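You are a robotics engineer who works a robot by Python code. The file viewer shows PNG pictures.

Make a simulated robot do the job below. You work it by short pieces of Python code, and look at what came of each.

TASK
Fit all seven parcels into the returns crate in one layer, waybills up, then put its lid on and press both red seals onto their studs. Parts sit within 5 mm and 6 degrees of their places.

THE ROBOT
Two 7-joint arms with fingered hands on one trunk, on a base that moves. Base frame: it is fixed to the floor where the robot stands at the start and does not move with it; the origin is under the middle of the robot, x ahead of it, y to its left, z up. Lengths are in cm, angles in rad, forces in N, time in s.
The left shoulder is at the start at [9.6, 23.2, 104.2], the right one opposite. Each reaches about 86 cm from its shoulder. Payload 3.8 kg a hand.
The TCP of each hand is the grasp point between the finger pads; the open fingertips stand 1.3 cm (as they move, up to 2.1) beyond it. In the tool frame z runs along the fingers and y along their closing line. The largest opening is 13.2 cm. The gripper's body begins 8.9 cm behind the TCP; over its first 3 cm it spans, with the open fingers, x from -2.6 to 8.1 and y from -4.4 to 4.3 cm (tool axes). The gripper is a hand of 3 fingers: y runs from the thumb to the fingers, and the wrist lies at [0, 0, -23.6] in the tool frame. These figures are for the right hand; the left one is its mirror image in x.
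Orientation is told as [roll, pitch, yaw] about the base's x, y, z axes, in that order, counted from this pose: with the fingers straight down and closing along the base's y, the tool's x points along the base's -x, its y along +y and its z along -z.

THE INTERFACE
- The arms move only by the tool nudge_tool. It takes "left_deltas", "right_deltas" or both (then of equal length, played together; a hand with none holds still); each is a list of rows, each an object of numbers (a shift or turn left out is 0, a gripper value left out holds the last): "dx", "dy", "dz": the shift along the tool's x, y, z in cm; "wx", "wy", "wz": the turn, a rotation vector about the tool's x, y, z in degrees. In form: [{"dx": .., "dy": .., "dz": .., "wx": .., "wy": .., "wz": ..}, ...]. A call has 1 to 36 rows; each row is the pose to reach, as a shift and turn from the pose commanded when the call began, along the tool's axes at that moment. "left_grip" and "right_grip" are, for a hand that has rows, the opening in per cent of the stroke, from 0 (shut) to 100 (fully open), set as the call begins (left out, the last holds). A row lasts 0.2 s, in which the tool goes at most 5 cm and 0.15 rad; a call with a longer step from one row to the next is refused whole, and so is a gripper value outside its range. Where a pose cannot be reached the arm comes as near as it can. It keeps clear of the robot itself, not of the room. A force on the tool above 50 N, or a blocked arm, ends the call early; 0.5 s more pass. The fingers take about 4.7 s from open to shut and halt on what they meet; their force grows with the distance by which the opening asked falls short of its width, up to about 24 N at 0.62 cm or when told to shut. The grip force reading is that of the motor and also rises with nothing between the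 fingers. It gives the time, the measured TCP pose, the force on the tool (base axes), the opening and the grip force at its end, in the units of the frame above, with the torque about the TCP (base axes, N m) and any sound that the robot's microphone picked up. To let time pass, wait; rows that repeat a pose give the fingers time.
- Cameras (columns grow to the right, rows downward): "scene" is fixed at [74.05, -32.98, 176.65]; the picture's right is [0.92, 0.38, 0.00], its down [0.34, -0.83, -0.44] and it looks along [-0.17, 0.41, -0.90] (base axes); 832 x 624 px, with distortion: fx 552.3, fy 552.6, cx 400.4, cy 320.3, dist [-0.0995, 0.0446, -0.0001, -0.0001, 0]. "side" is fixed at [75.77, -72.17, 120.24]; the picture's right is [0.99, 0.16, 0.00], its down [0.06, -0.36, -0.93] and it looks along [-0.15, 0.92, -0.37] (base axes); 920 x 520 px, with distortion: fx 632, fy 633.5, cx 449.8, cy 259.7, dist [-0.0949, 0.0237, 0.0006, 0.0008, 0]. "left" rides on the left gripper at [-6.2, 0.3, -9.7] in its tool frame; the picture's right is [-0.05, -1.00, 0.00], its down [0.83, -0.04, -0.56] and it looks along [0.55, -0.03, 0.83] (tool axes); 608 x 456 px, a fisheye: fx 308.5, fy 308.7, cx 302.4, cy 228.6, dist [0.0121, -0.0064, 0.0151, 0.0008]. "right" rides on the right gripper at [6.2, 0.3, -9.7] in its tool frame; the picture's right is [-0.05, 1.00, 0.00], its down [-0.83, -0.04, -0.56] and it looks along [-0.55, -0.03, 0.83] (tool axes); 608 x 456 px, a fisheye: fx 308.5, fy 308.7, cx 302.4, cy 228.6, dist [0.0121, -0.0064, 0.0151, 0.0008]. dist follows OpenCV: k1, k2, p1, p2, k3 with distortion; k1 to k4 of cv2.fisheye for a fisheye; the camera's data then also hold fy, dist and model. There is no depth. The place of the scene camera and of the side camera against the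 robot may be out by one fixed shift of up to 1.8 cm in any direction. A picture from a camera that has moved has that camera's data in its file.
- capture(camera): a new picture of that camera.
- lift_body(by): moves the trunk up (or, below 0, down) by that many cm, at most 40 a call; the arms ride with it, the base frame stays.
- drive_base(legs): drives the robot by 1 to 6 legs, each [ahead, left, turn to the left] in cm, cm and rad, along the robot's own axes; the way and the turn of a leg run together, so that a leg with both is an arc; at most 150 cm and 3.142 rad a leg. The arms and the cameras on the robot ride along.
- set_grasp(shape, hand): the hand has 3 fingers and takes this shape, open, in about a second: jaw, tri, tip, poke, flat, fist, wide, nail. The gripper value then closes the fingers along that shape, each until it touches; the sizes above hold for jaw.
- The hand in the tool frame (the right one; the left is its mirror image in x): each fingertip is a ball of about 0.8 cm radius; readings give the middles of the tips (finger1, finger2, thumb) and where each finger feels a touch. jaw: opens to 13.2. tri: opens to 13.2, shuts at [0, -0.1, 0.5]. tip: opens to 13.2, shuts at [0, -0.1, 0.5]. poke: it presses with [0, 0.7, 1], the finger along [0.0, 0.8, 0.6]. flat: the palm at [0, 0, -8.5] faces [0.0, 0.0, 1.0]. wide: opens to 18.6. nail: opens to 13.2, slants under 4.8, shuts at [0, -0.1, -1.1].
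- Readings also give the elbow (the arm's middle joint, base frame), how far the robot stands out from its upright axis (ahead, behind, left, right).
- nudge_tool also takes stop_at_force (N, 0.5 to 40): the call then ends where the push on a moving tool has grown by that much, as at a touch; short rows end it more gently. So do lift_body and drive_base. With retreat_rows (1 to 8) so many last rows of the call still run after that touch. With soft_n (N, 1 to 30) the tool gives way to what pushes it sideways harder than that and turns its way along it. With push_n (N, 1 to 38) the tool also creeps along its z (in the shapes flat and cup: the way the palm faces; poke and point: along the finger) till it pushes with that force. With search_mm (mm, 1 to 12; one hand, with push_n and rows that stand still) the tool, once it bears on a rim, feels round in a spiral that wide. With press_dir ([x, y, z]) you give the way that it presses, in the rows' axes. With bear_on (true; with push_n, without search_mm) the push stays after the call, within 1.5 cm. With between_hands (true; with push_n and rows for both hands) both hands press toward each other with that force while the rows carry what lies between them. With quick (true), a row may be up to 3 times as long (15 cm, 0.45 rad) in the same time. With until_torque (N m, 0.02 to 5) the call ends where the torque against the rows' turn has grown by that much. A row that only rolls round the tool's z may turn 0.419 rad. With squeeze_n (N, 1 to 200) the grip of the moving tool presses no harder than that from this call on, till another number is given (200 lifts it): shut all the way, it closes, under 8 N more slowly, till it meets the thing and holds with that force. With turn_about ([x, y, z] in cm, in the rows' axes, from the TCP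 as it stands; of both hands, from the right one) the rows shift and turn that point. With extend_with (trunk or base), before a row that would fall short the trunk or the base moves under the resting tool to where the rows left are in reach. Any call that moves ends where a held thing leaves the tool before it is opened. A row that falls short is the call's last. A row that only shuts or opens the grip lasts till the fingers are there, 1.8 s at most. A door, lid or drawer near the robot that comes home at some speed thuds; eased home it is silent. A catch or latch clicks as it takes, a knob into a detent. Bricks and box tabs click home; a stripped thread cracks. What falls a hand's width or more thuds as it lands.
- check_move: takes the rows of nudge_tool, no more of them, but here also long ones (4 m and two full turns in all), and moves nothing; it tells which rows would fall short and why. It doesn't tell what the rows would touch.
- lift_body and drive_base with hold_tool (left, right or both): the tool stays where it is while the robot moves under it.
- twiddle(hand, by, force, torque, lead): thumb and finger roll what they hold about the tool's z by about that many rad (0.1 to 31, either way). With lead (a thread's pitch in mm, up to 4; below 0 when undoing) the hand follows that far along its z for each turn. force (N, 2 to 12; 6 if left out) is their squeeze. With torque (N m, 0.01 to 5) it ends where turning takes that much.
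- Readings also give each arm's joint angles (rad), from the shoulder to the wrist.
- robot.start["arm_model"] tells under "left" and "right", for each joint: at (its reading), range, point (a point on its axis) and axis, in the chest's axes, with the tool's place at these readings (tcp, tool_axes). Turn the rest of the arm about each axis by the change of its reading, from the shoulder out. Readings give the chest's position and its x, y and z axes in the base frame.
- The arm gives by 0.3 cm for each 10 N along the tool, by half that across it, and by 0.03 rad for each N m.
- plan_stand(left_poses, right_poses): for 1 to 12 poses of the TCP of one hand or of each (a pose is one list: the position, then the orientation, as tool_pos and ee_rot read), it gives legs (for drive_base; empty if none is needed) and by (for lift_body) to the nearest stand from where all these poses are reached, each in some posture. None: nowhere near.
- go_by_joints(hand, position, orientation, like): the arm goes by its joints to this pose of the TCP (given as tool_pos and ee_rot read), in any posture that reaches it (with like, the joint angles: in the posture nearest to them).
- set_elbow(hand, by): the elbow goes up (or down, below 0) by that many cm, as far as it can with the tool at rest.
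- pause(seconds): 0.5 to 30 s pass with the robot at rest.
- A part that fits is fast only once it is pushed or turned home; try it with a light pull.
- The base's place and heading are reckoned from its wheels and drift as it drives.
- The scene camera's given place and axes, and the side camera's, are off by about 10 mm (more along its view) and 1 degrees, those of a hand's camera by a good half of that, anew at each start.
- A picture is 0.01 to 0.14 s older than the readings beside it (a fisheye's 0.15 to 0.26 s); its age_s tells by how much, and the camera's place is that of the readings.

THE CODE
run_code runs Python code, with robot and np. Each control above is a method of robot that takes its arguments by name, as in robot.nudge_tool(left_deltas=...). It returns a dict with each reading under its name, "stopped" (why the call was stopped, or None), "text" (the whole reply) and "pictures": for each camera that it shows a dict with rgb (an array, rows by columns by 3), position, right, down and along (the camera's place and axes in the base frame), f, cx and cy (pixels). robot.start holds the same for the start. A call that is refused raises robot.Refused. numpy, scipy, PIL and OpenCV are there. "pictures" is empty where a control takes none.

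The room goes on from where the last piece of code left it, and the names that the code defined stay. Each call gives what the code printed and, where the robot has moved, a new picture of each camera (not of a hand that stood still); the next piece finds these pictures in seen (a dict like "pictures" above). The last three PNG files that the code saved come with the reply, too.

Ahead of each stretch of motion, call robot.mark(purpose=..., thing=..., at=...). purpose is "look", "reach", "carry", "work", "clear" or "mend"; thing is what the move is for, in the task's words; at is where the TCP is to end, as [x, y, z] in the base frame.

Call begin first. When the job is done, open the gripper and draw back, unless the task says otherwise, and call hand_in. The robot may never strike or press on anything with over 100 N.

Request:
begin()

```text
The code runs in /workdir/runs/start0.
time_s: 0.0
left_tool_pos: [39.14, 31.54, 106.36]
left_ee_rot: [0.0, 0.0, 0.002]
left_ft_force: [0.6, -0.3, -1.1]
left_wrist_torque: [0.0, 0.01, -0.02]
left_finger_gap: 13.2
left_finger_force: 0.0
left_shape: jaw
left_fingertips: [[-1.26, 7.49, 0.49], [1.25, 7.35, 0.5], [-0.01, -7.56, 0.35]]
left_joint angles: [2.517, 1.702, -1.265, 1.932, -0.991, 2.011, -0.648]
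left_elbow: [21.39, 51.05, 115.83]
right_tool_pos: [36.51, -6.9, 103.35]
right_ee_rot: [0.001, 0.001, -0.001]
right_ft_force: [0.3, 0.3, -1.4]
right_wrist_torque: [-0.01, -0.03, 0.01]
right_finger_gap: 13.2
right_finger_force: 0.1
right_shape: jaw
right_fingertips: [[1.14, 7.42, 0.49], [-1.17, 7.42, 0.47], [-0.02, -7.46, 0.46]]
right_joint angles: [2.246, 0.894, -0.798, 1.977, 2.079, -2.011, 0.197]
right_elbow: [39.15, -33.38, 112.82]
trunk travel left (down, up): [-32.8, 15.4]
robot x, y, heading: [-0.0, 0.31, 0.004]
stands out: [47.9, 28.3, 57.9, 40.2]
chest position: [5.15, -0.02, 102.8]
chest axes: [[0.8595, 0.0, -0.5112], [0.0, 1.0, 0.0], [0.5112, 0.0, 0.8595]]
at 0 s; pictures: scene, right, left, side
```

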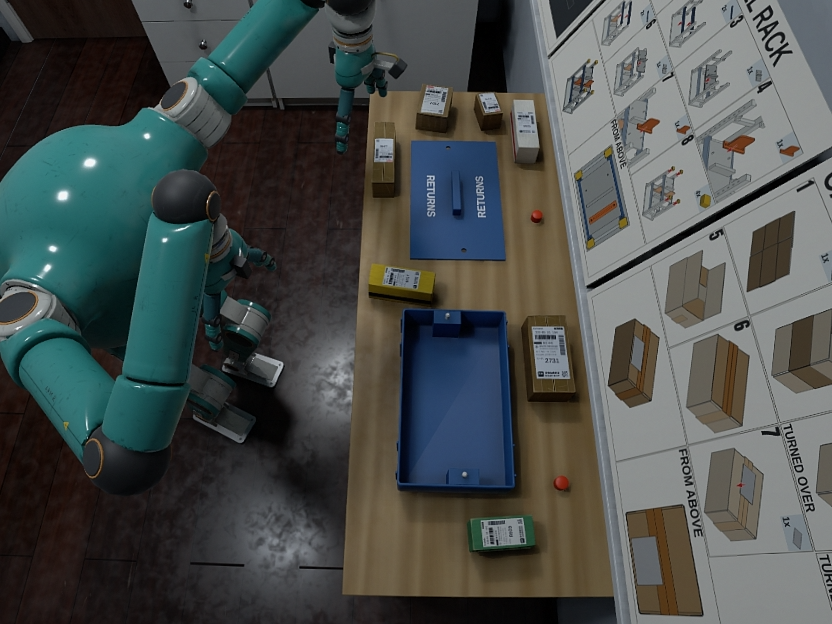

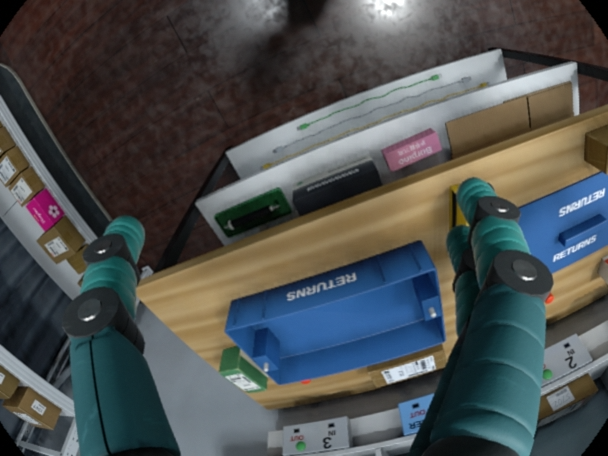

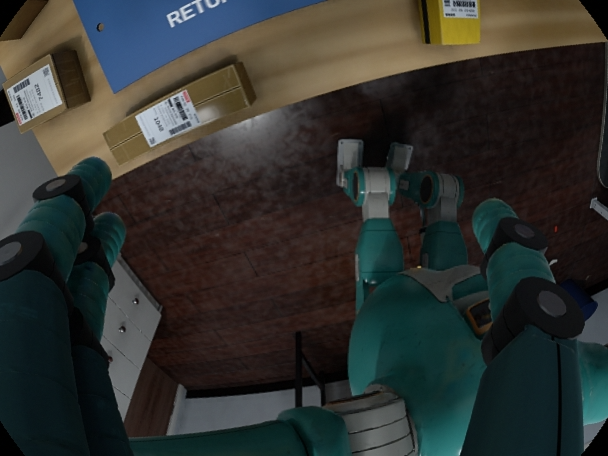

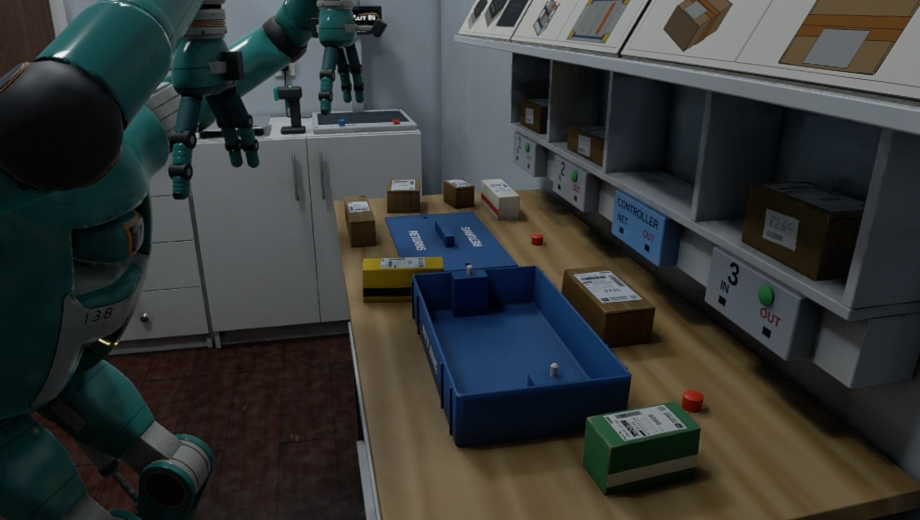

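```python
import cv2, json, os
from PIL import Image
S=robot.start
print(S.keys())
P=S['pictures']
for k,v in P.items():
    print(k,{a:(b if a!='rgb' else b.shape) for a,b in v.items()})
    Image.fromarray(v['rgb']).save(f'start_{k}.png')
print(json.dumps(S['arm_model'],default=lambda o:np.asarray(o).tolist()))
def crop(img,x0,y0,x1,y1,s,name,grid=True,gain=1.0,step=10):
    c=img[y0:y1,x0:x1].astype(np.float32)
    c=np.clip(255*(c/255)**(1/gain),0,255).astype(np.uint8)
    c=cv2.resize(c,None,fx=s,fy=s,interpolation=cv2.INTER_CUBIC)
    if grid:
        for x in range((x0//step+1)*step,x1,step):
            X=int((x-x0+0.5)*s)
            cv2.line(c,(X,0),(X,8),(255,255,0),1); 
            if x%(2*step)==0: cv2.putText(c,str(x),(X-12,20),0,0.4,(255,255,0),1)
        for y in range((y0//step+1)*step,y1,step):
            Y=int((y-y0+0.5)*s)
            cv2.line(c,(0,Y),(8,Y),(255,255,0),1); 
            if y%(2*step)==0: cv2.putText(c,str(y),(10,Y+4),0,0.4,(255,255,0),1)
    if name: Image.fromarray(c).save(name)
    return c
crop(P['scene']['rgb'],350,70,570,310,5,'a.png',gain=1.3)
crop(P['scene']['rgb'],380,295,600,570,4,'b.png',gain=1.3)
crop(P['side']['rgb'],330,160,730,510,3,'c.png',gain=1.3)
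print(os.getcwd())
```

```text
dict_keys(['stopped', 'text', 'time_s', 'left_tool_pos', 'left_ee_rot', 'left_ft_force', 'left_wrist_torque', 'left_finger_gap', 'left_finger_force', 'left_shape', 'left_fingertips', 'left_joint angles', 'left_elbow', 'right_tool_pos', 'right_ee_rot', 'right_ft_force', 'right_wrist_torque', 'right_finger_gap', 'right_finger_force', 'right_shape', 'right_fingertips', 'right_joint angles', 'right_elbow', 'trunk travel left (down, up)', 'robot x, y, heading', 'stands out', 'chest position', 'chest axes', 'pictures', 'arm_model'])
scene {'position': array([ 74.05, -32.98, 176.65]), 'right': array([0.9242, 0.3819, 0.    ]), 'down': array([ 0.3428, -0.8295, -0.441 ]), 'along': array([-0.1684,  0.4075, -0.8975]), 'f': 552.3, 'cx': 400.4, 'cy': 320.3, 'fy': 552.6, 'dist': array([-0.0995,  0.0446, -0.0001, -0.0001,  0.    ]), 'model': 'radial', 'age_s': 0.045, 'rgb': (624, 832, 3)}
right {'position': array([ 30.43,  -6.63, 113.05]), 'right': array([5.340e-02, 9.986e-01, 6.000e-04]), 'down': array([ 0.8304, -0.0448,  0.5554]), 'along': array([ 0.5546, -0.0293, -0.8316]), 'f': 308.5, 'cx': 302.4, 'cy': 228.6, 'fy': 308.7, 'dist': array([ 0.0121, -0.0064,  0.0151,  0.0008]), 'model': 'fisheye', 'age_s': 0.157, 'rgb': (456, 608, 3)}
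left {'position': array([ 45.38,  31.91, 116.07]), 'right': array([ 0.0511, -0.9987,  0.0024]), 'down': array([-0.8309, -0.0411,  0.555 ]), 'along': array([-0.5541, -0.0304, -0.8319]), 'f': 308.5, 'cx': 302.4, 'cy': 228.6, 'fy': 308.7, 'dist': array([ 0.0121, -0.0064,  0.0151,  0.0008]), 'model': 'fisheye', 'age_s': 0.209, 'rgb': (456, 608, 3)}
side {'position': array([ 75.77, -72.17, 120.24]), 'right': array([0.9868, 0.1616, 0.    ]), 'down': array([ 0.0592, -0.3617, -0.9304]), 'along': array([-0.1504,  0.9182, -0.3665]), 'f': 632.0, 'cx': 449.8, 'cy': 259.7, 'fy': 633.5, 'dist': array([-0.0949,  0.0237,  0.0006,  0.0008,  0.    ]), 'model': 'radial', 'age_s': 0.051, 'rgb': (520, 920, 3)}
{"left": {"at": [2.51624, 1.70152, -1.26536, 1.93208, -0.99205, 2.00992, -0.64664], "range": [[-1.15192, 2.96706], [-0.40143, 2.56563], [-2.56563, 2.56563], [0.03491, 2.51327], [-2.86234, 2.86234], [-2.00713, 2.00713], [-3.00197, 3.00197]], "point": [[2.0, 17.39, 0.0], [3.19, 23.2, 3.53], [4.15, 31.92, 7.61], [7.28, 50.98, 19.64], [10.27, 46.16, 27.83], [15.37, 31.55, 40.88], [18.18, 31.55, 36.16]], "axis": [[0.0, -0.9553, -0.2955], [-0.8108, -0.173, 0.5592], [-0.0986, -0.9013, -0.4218], [0.9467, 0.0456, -0.3188], [-0.2519, 0.7216, -0.6449], [0.6857, 0.6033, 0.4072], [-0.511, 0.0007, 0.8596]], "slides": [false, false, false, false, false, false, false], "tcp": [27.45, 31.54, 20.57], "tool_axes": [[-0.8596, -0.0009, -0.511], [-0.0005, 1.0, -0.001], [0.511, -0.0007, -0.8596]]}, "right": {"at": [2.24589, 0.89326, -0.79831, 1.97693, 2.07904, -2.0101, 0.19757], "range": [[-1.15192, 2.96706], [-0.40143, 2.56563], [-2.56563, 2.56563], [0.03491, 2.51327], [-2.86234, 2.86234], [-2.00713, 2.00713], [-3.00197, 3.00197]], "point": [[2.0, -17.39, 0.0], [3.59, -23.31, 3.17], [9.85, -27.0, 9.55], [24.09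, -33.22, 26.18], [22.19, -24.87, 31.28], [14.72, -6.91, 36.87], [17.53, -6.91, 32.14]], "axis": [[0.0, -0.9553, 0.2955], [0.625, -0.2307, -0.7457], [0.6472, -0.381, 0.6603], [-0.7522, -0.4597, 0.4721], [-0.3692, 0.8875, 0.2758], [0.8428, 0.1948, 0.5017], [0.5114, 0.0006, -0.8594]], "slides": [false, false, false, false, false, false, false], "tcp": [26.8, -6.89, 16.55], "tool_axes": [[-0.8594, 0.0016, -0.5114], [0.001, 1.0, 0.0013], [0.5114, 0.0006, -0.8594]]}}
/workdir/runs/start0
at 0 s; pictures: a.png, b.png, c.png
```

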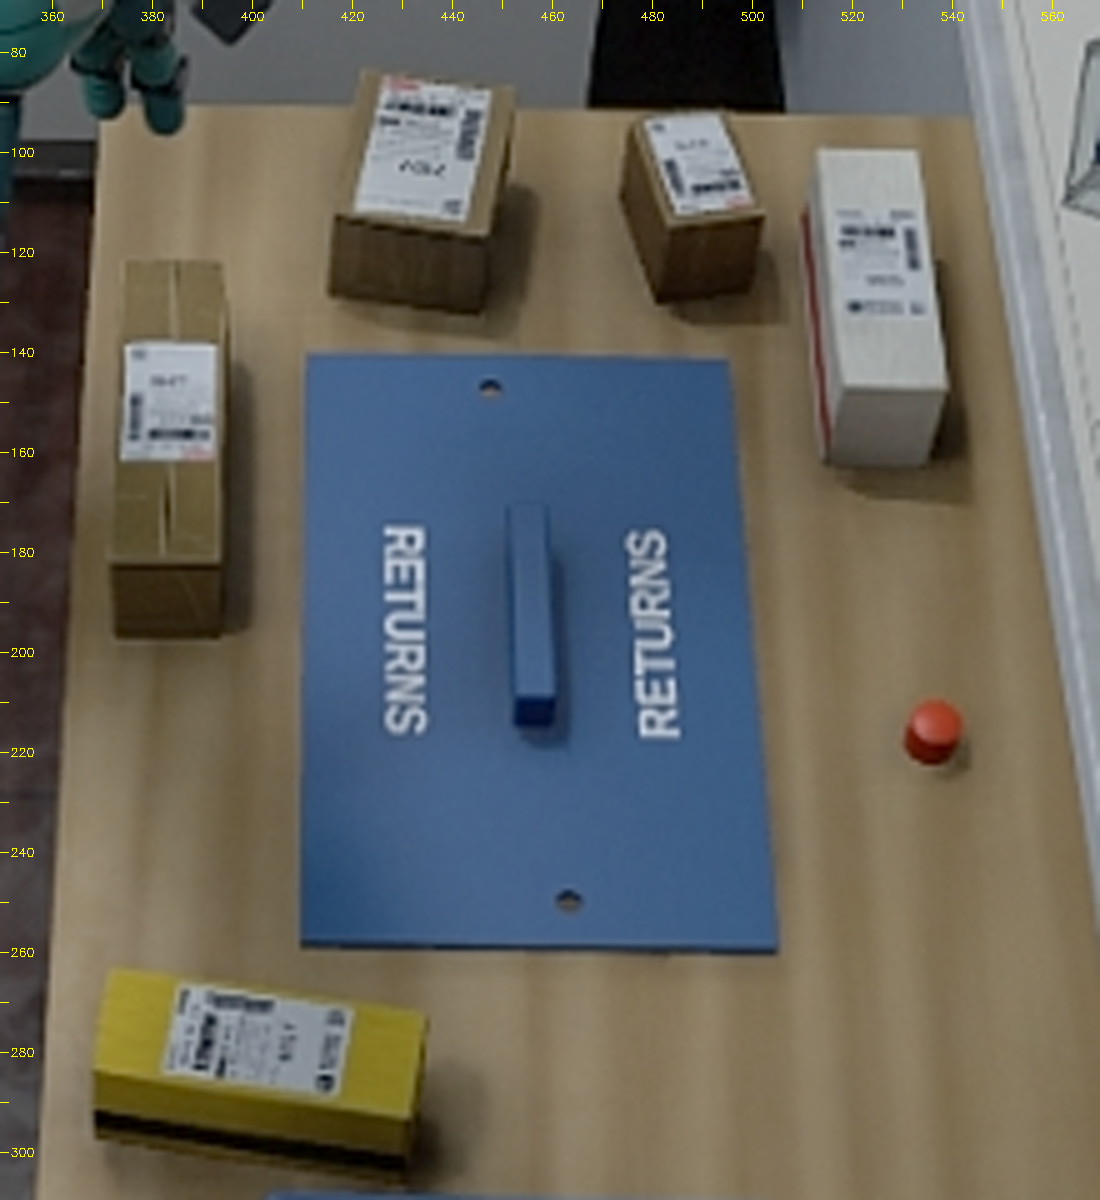

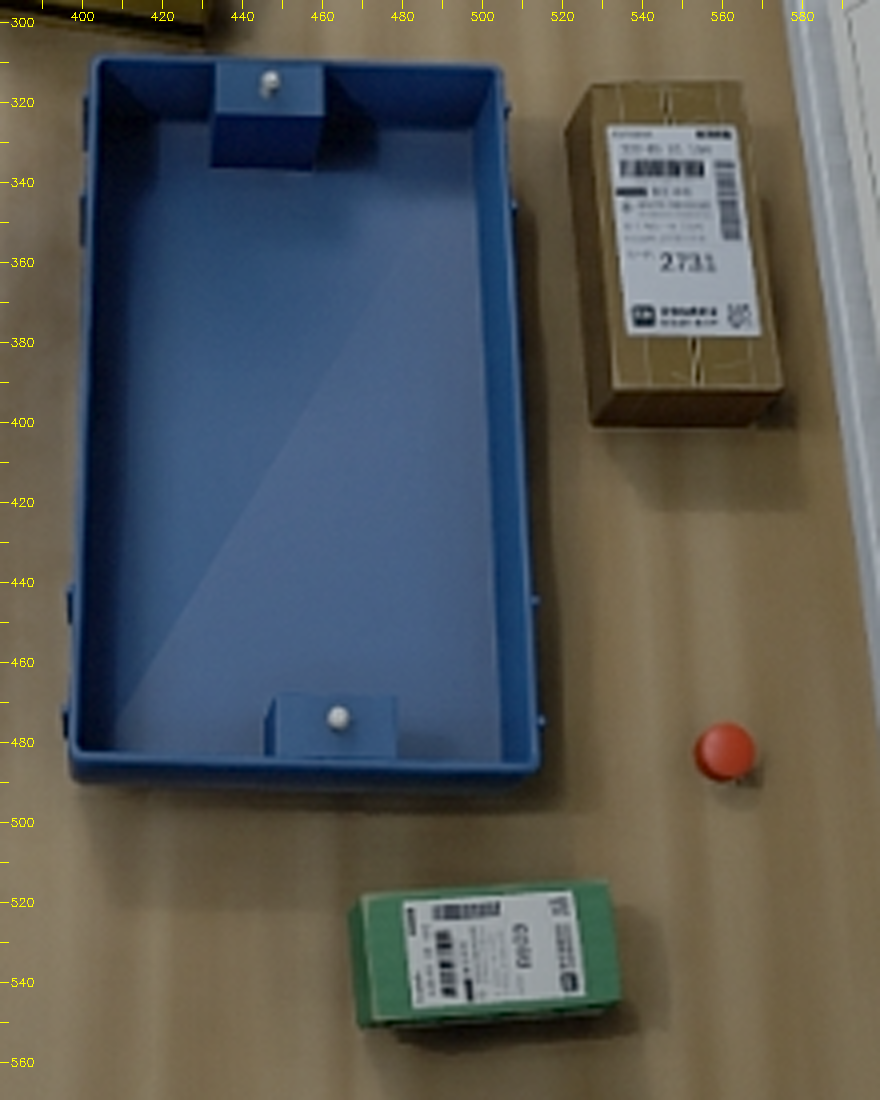

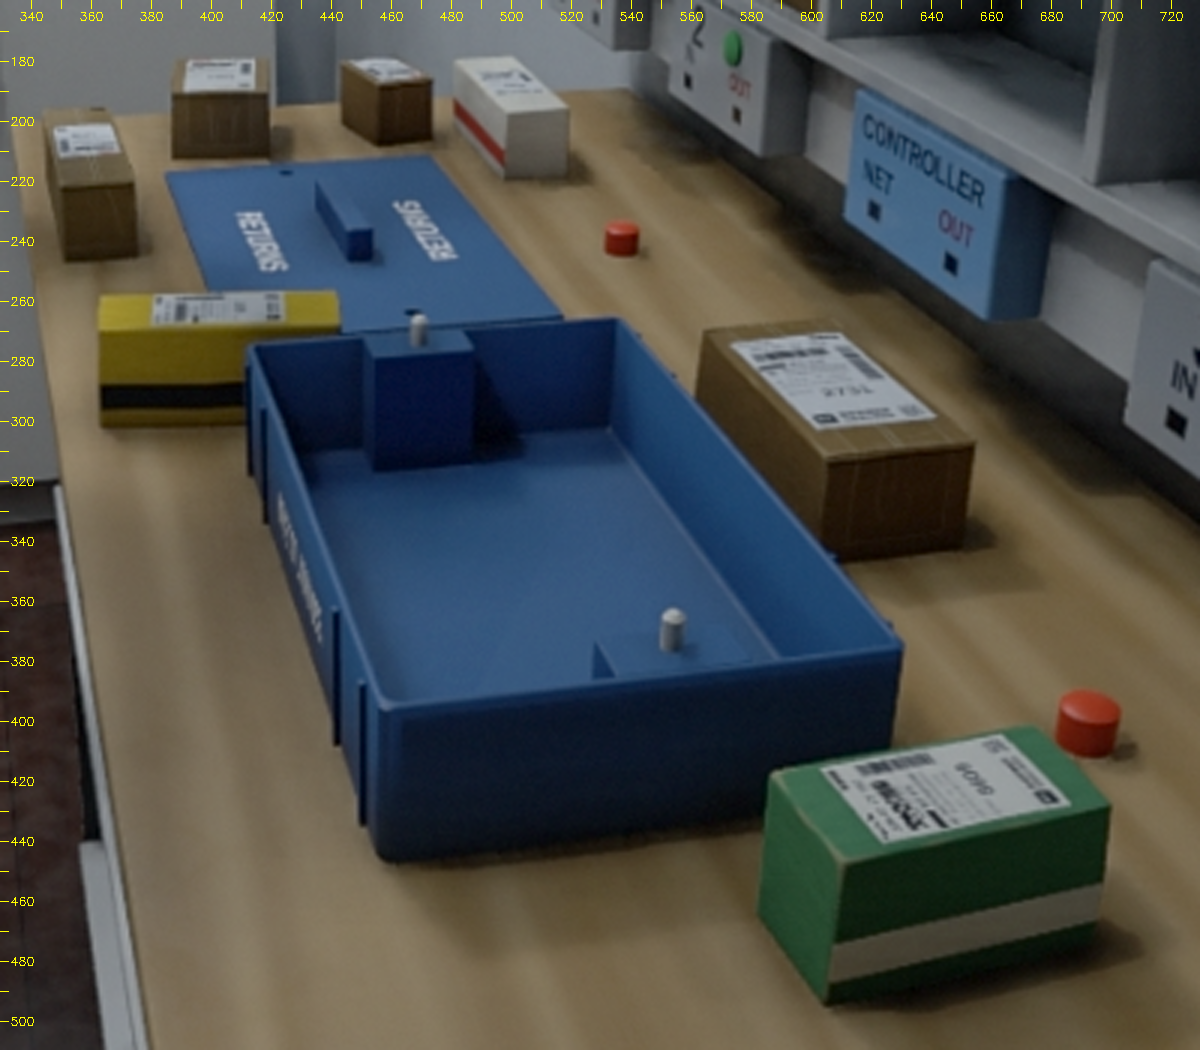

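```python
def avgcap(cam,n=8):
    ims=[];p=None
    for i in range(n):
        r=robot.capture(camera=cam); p=r['pictures'][cam]; ims.append(p['rgb'].astype(np.float32))
    q=dict(p); q['rgb']=np.clip(np.mean(ims,0)+0.5,0,255).astype(np.uint8); q['std']=float(np.mean(np.std(ims,0)))
    q['reading']={k:v for k,v in r.items() if k not in('pictures',)}
    return q
A0={c:avgcap(c,8) for c in ['scene','side','left','right']}
for c in A0: print(c,A0[c]['std'],A0[c]['position'],A0[c]['along'])
print(A0['right']['reading'])
crop(A0['scene']['rgb'],360,75,470,205,9,'a.png',gain=1.4,step=5)
crop(A0['scene']['rgb'],460,80,560,230,8,'b.png',gain=1.4,step=5)
crop(A0['side']['rgb'],335,165,555,310,6,'c.png',gain=1.4,step=5)
```

```text
scene 0.6890966296195984 [ 74.05 -32.98 176.65] [-0.1684  0.4075 -0.8975]
side 0.689969539642334 [ 75.77 -72.17 120.24] [-0.1504  0.9182 -0.3665]
left 1.6231896877288818 [ 45.38  31.91 116.07] [-0.5541 -0.0304 -0.8319]
right 3.4560821056365967 [ 30.43  -6.63 113.05] [ 0.5546 -0.0293 -0.8316]
{'stopped': None, 'text': 'taken', 'taken': ''}
at 0 s; pictures: a.png, b.png, c.png
```

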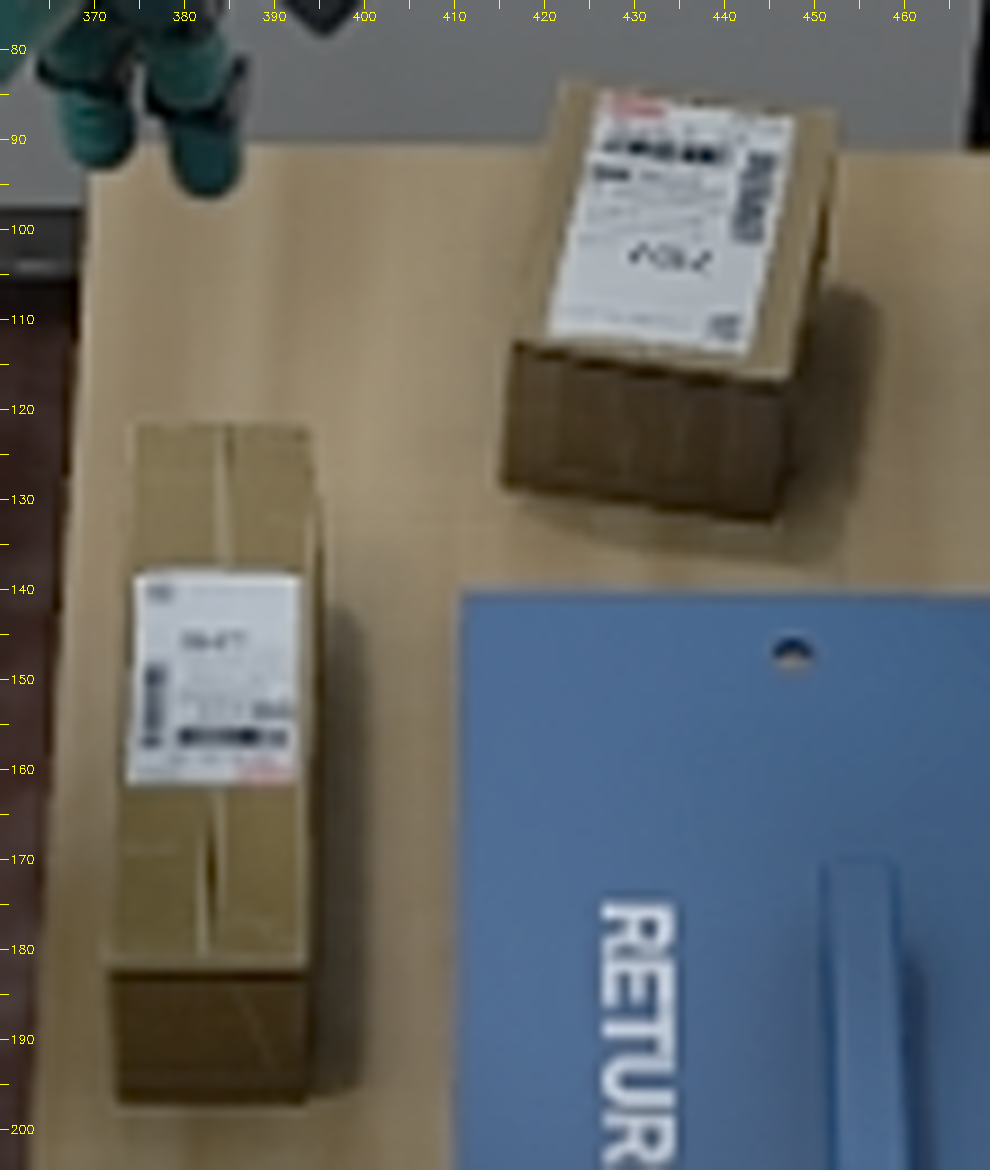

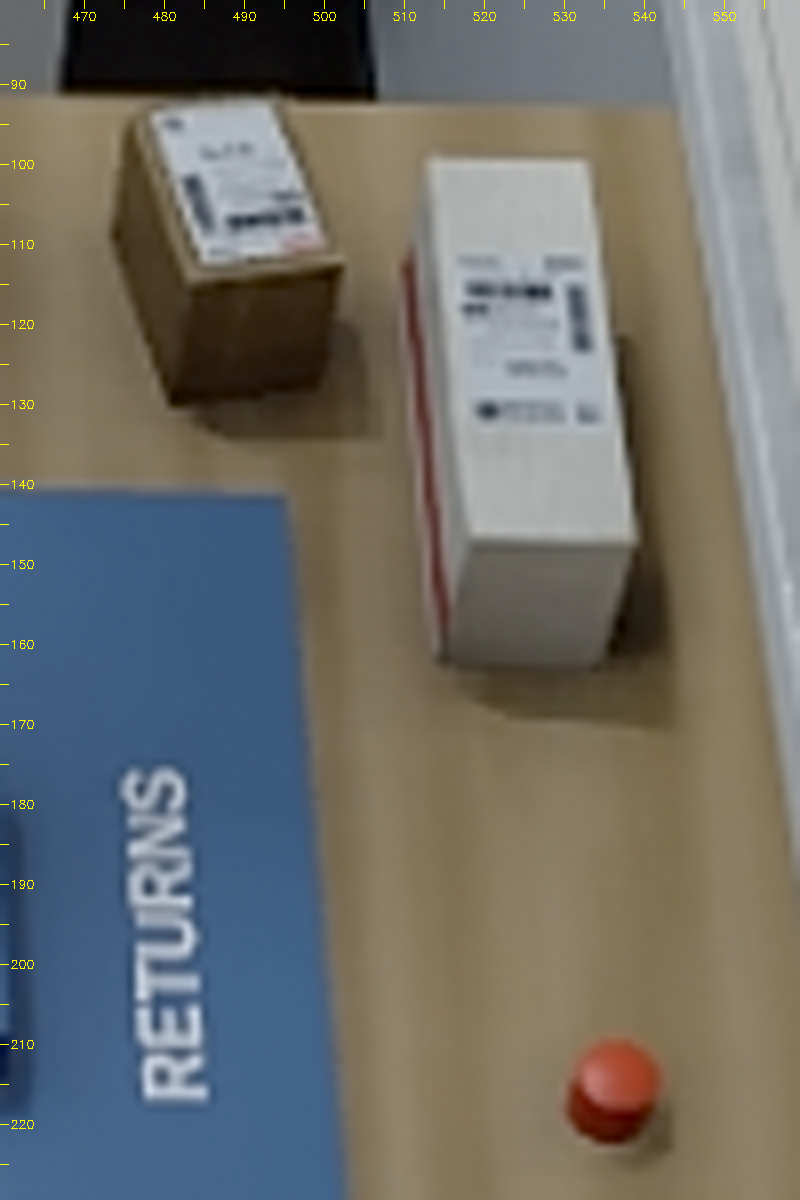

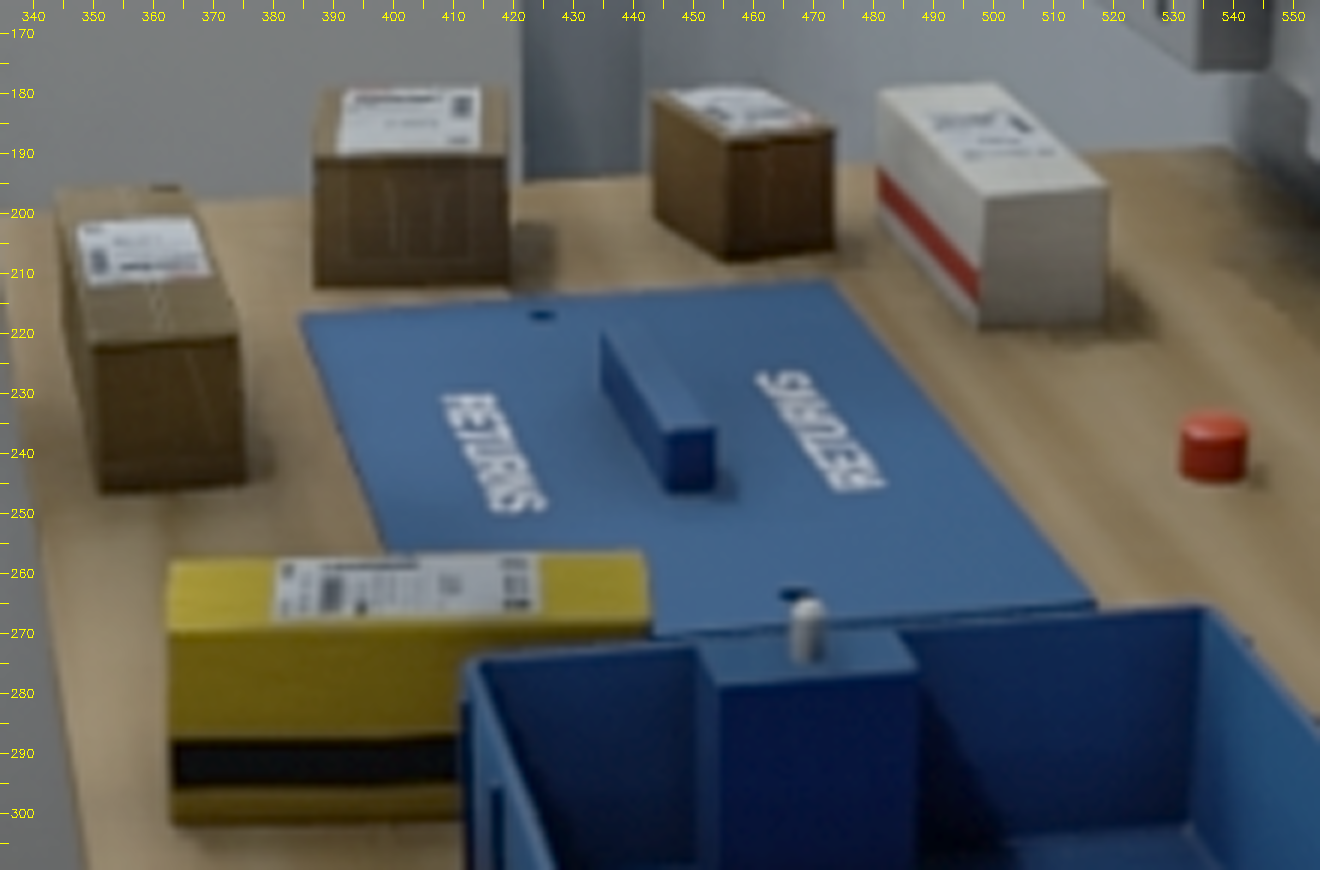

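```python
crop(A0['scene']['rgb'],360,230,590,410,6,'a.png',gain=1.5,step=5)
crop(A0['scene']['rgb'],385,440,585,565,7,'b.png',gain=1.5,step=5)
crop(A0['side']['rgb'],440,255,720,505,5,'c.png',gain=1.5,step=5)
```

```text
at 0 s; pictures: a.png, b.png, c.png
```

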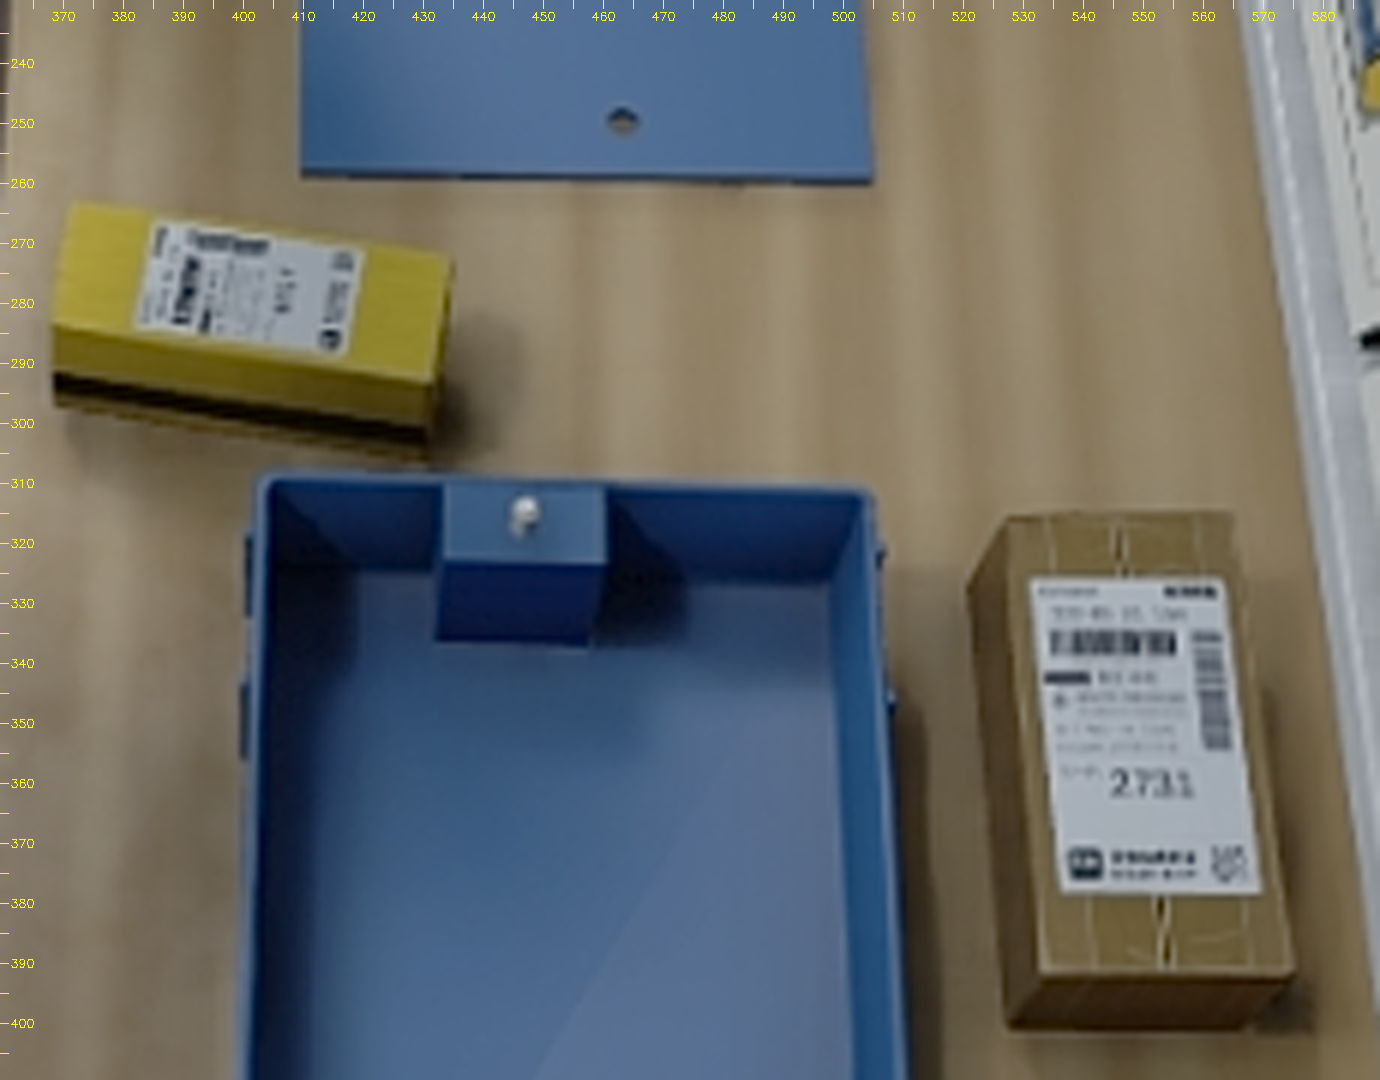

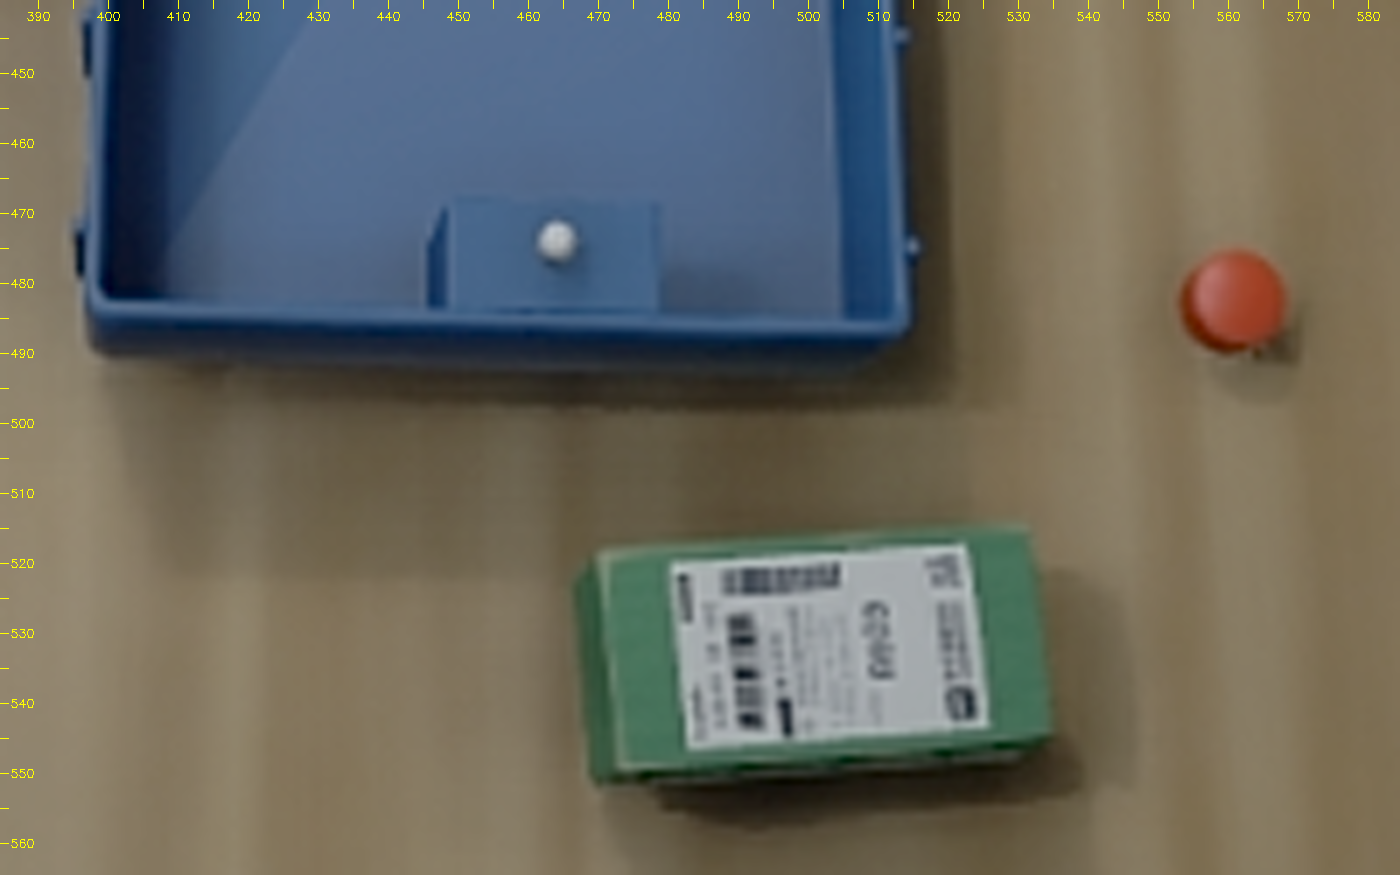

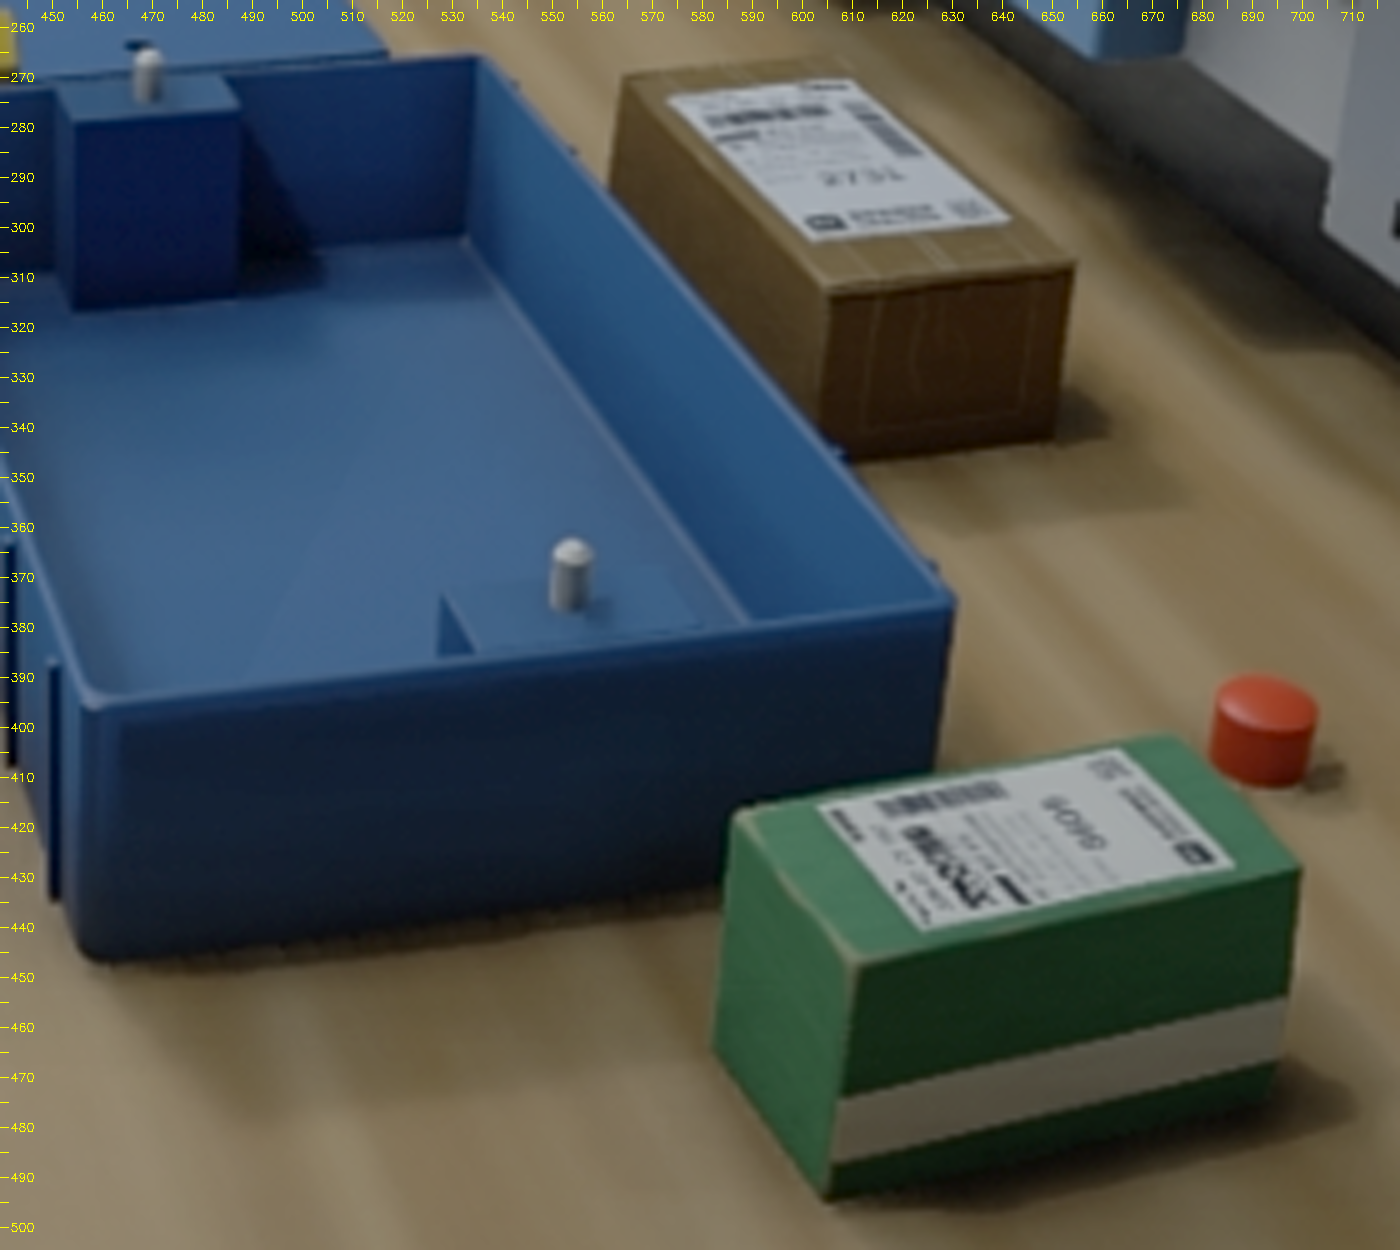

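```python
crop(A0['right']['rgb'],205,225,465,405,5,'a.png',gain=1.3,step=5)
crop(A0['left']['rgb'],0,0,270,190,5,'b.png',gain=1.5,step=5)
c1=crop(A0['scene']['rgb'],325,70,400,165,6,None,gain=1.7,step=5)
c2=crop(A0['scene']['rgb'],195,235,290,360,6,None,gain=1.7,step=5)
c3=crop(A0['side']['rgb'],160,80,380,210,5,None,gain=1.7,step=5)
def tile(rows,name):
    R=[]
    for r in rows:
        h=max(i.shape[0] for i in r); R.append(np.hstack([np.pad(i,((0,h-i.shape[0]),(0,0),(0,0))) for i in r]))
    w=max(i.shape[1] for i in R)
    Image.fromarray(np.vstack([np.pad(i,((0,0),(0,w-i.shape[1]),(0,0))) for i in R])).save(name)
tile([[c1,c2],[c3]],'c.png')
```

```text
at 0 s; pictures: a.png, b.png, c.png
```

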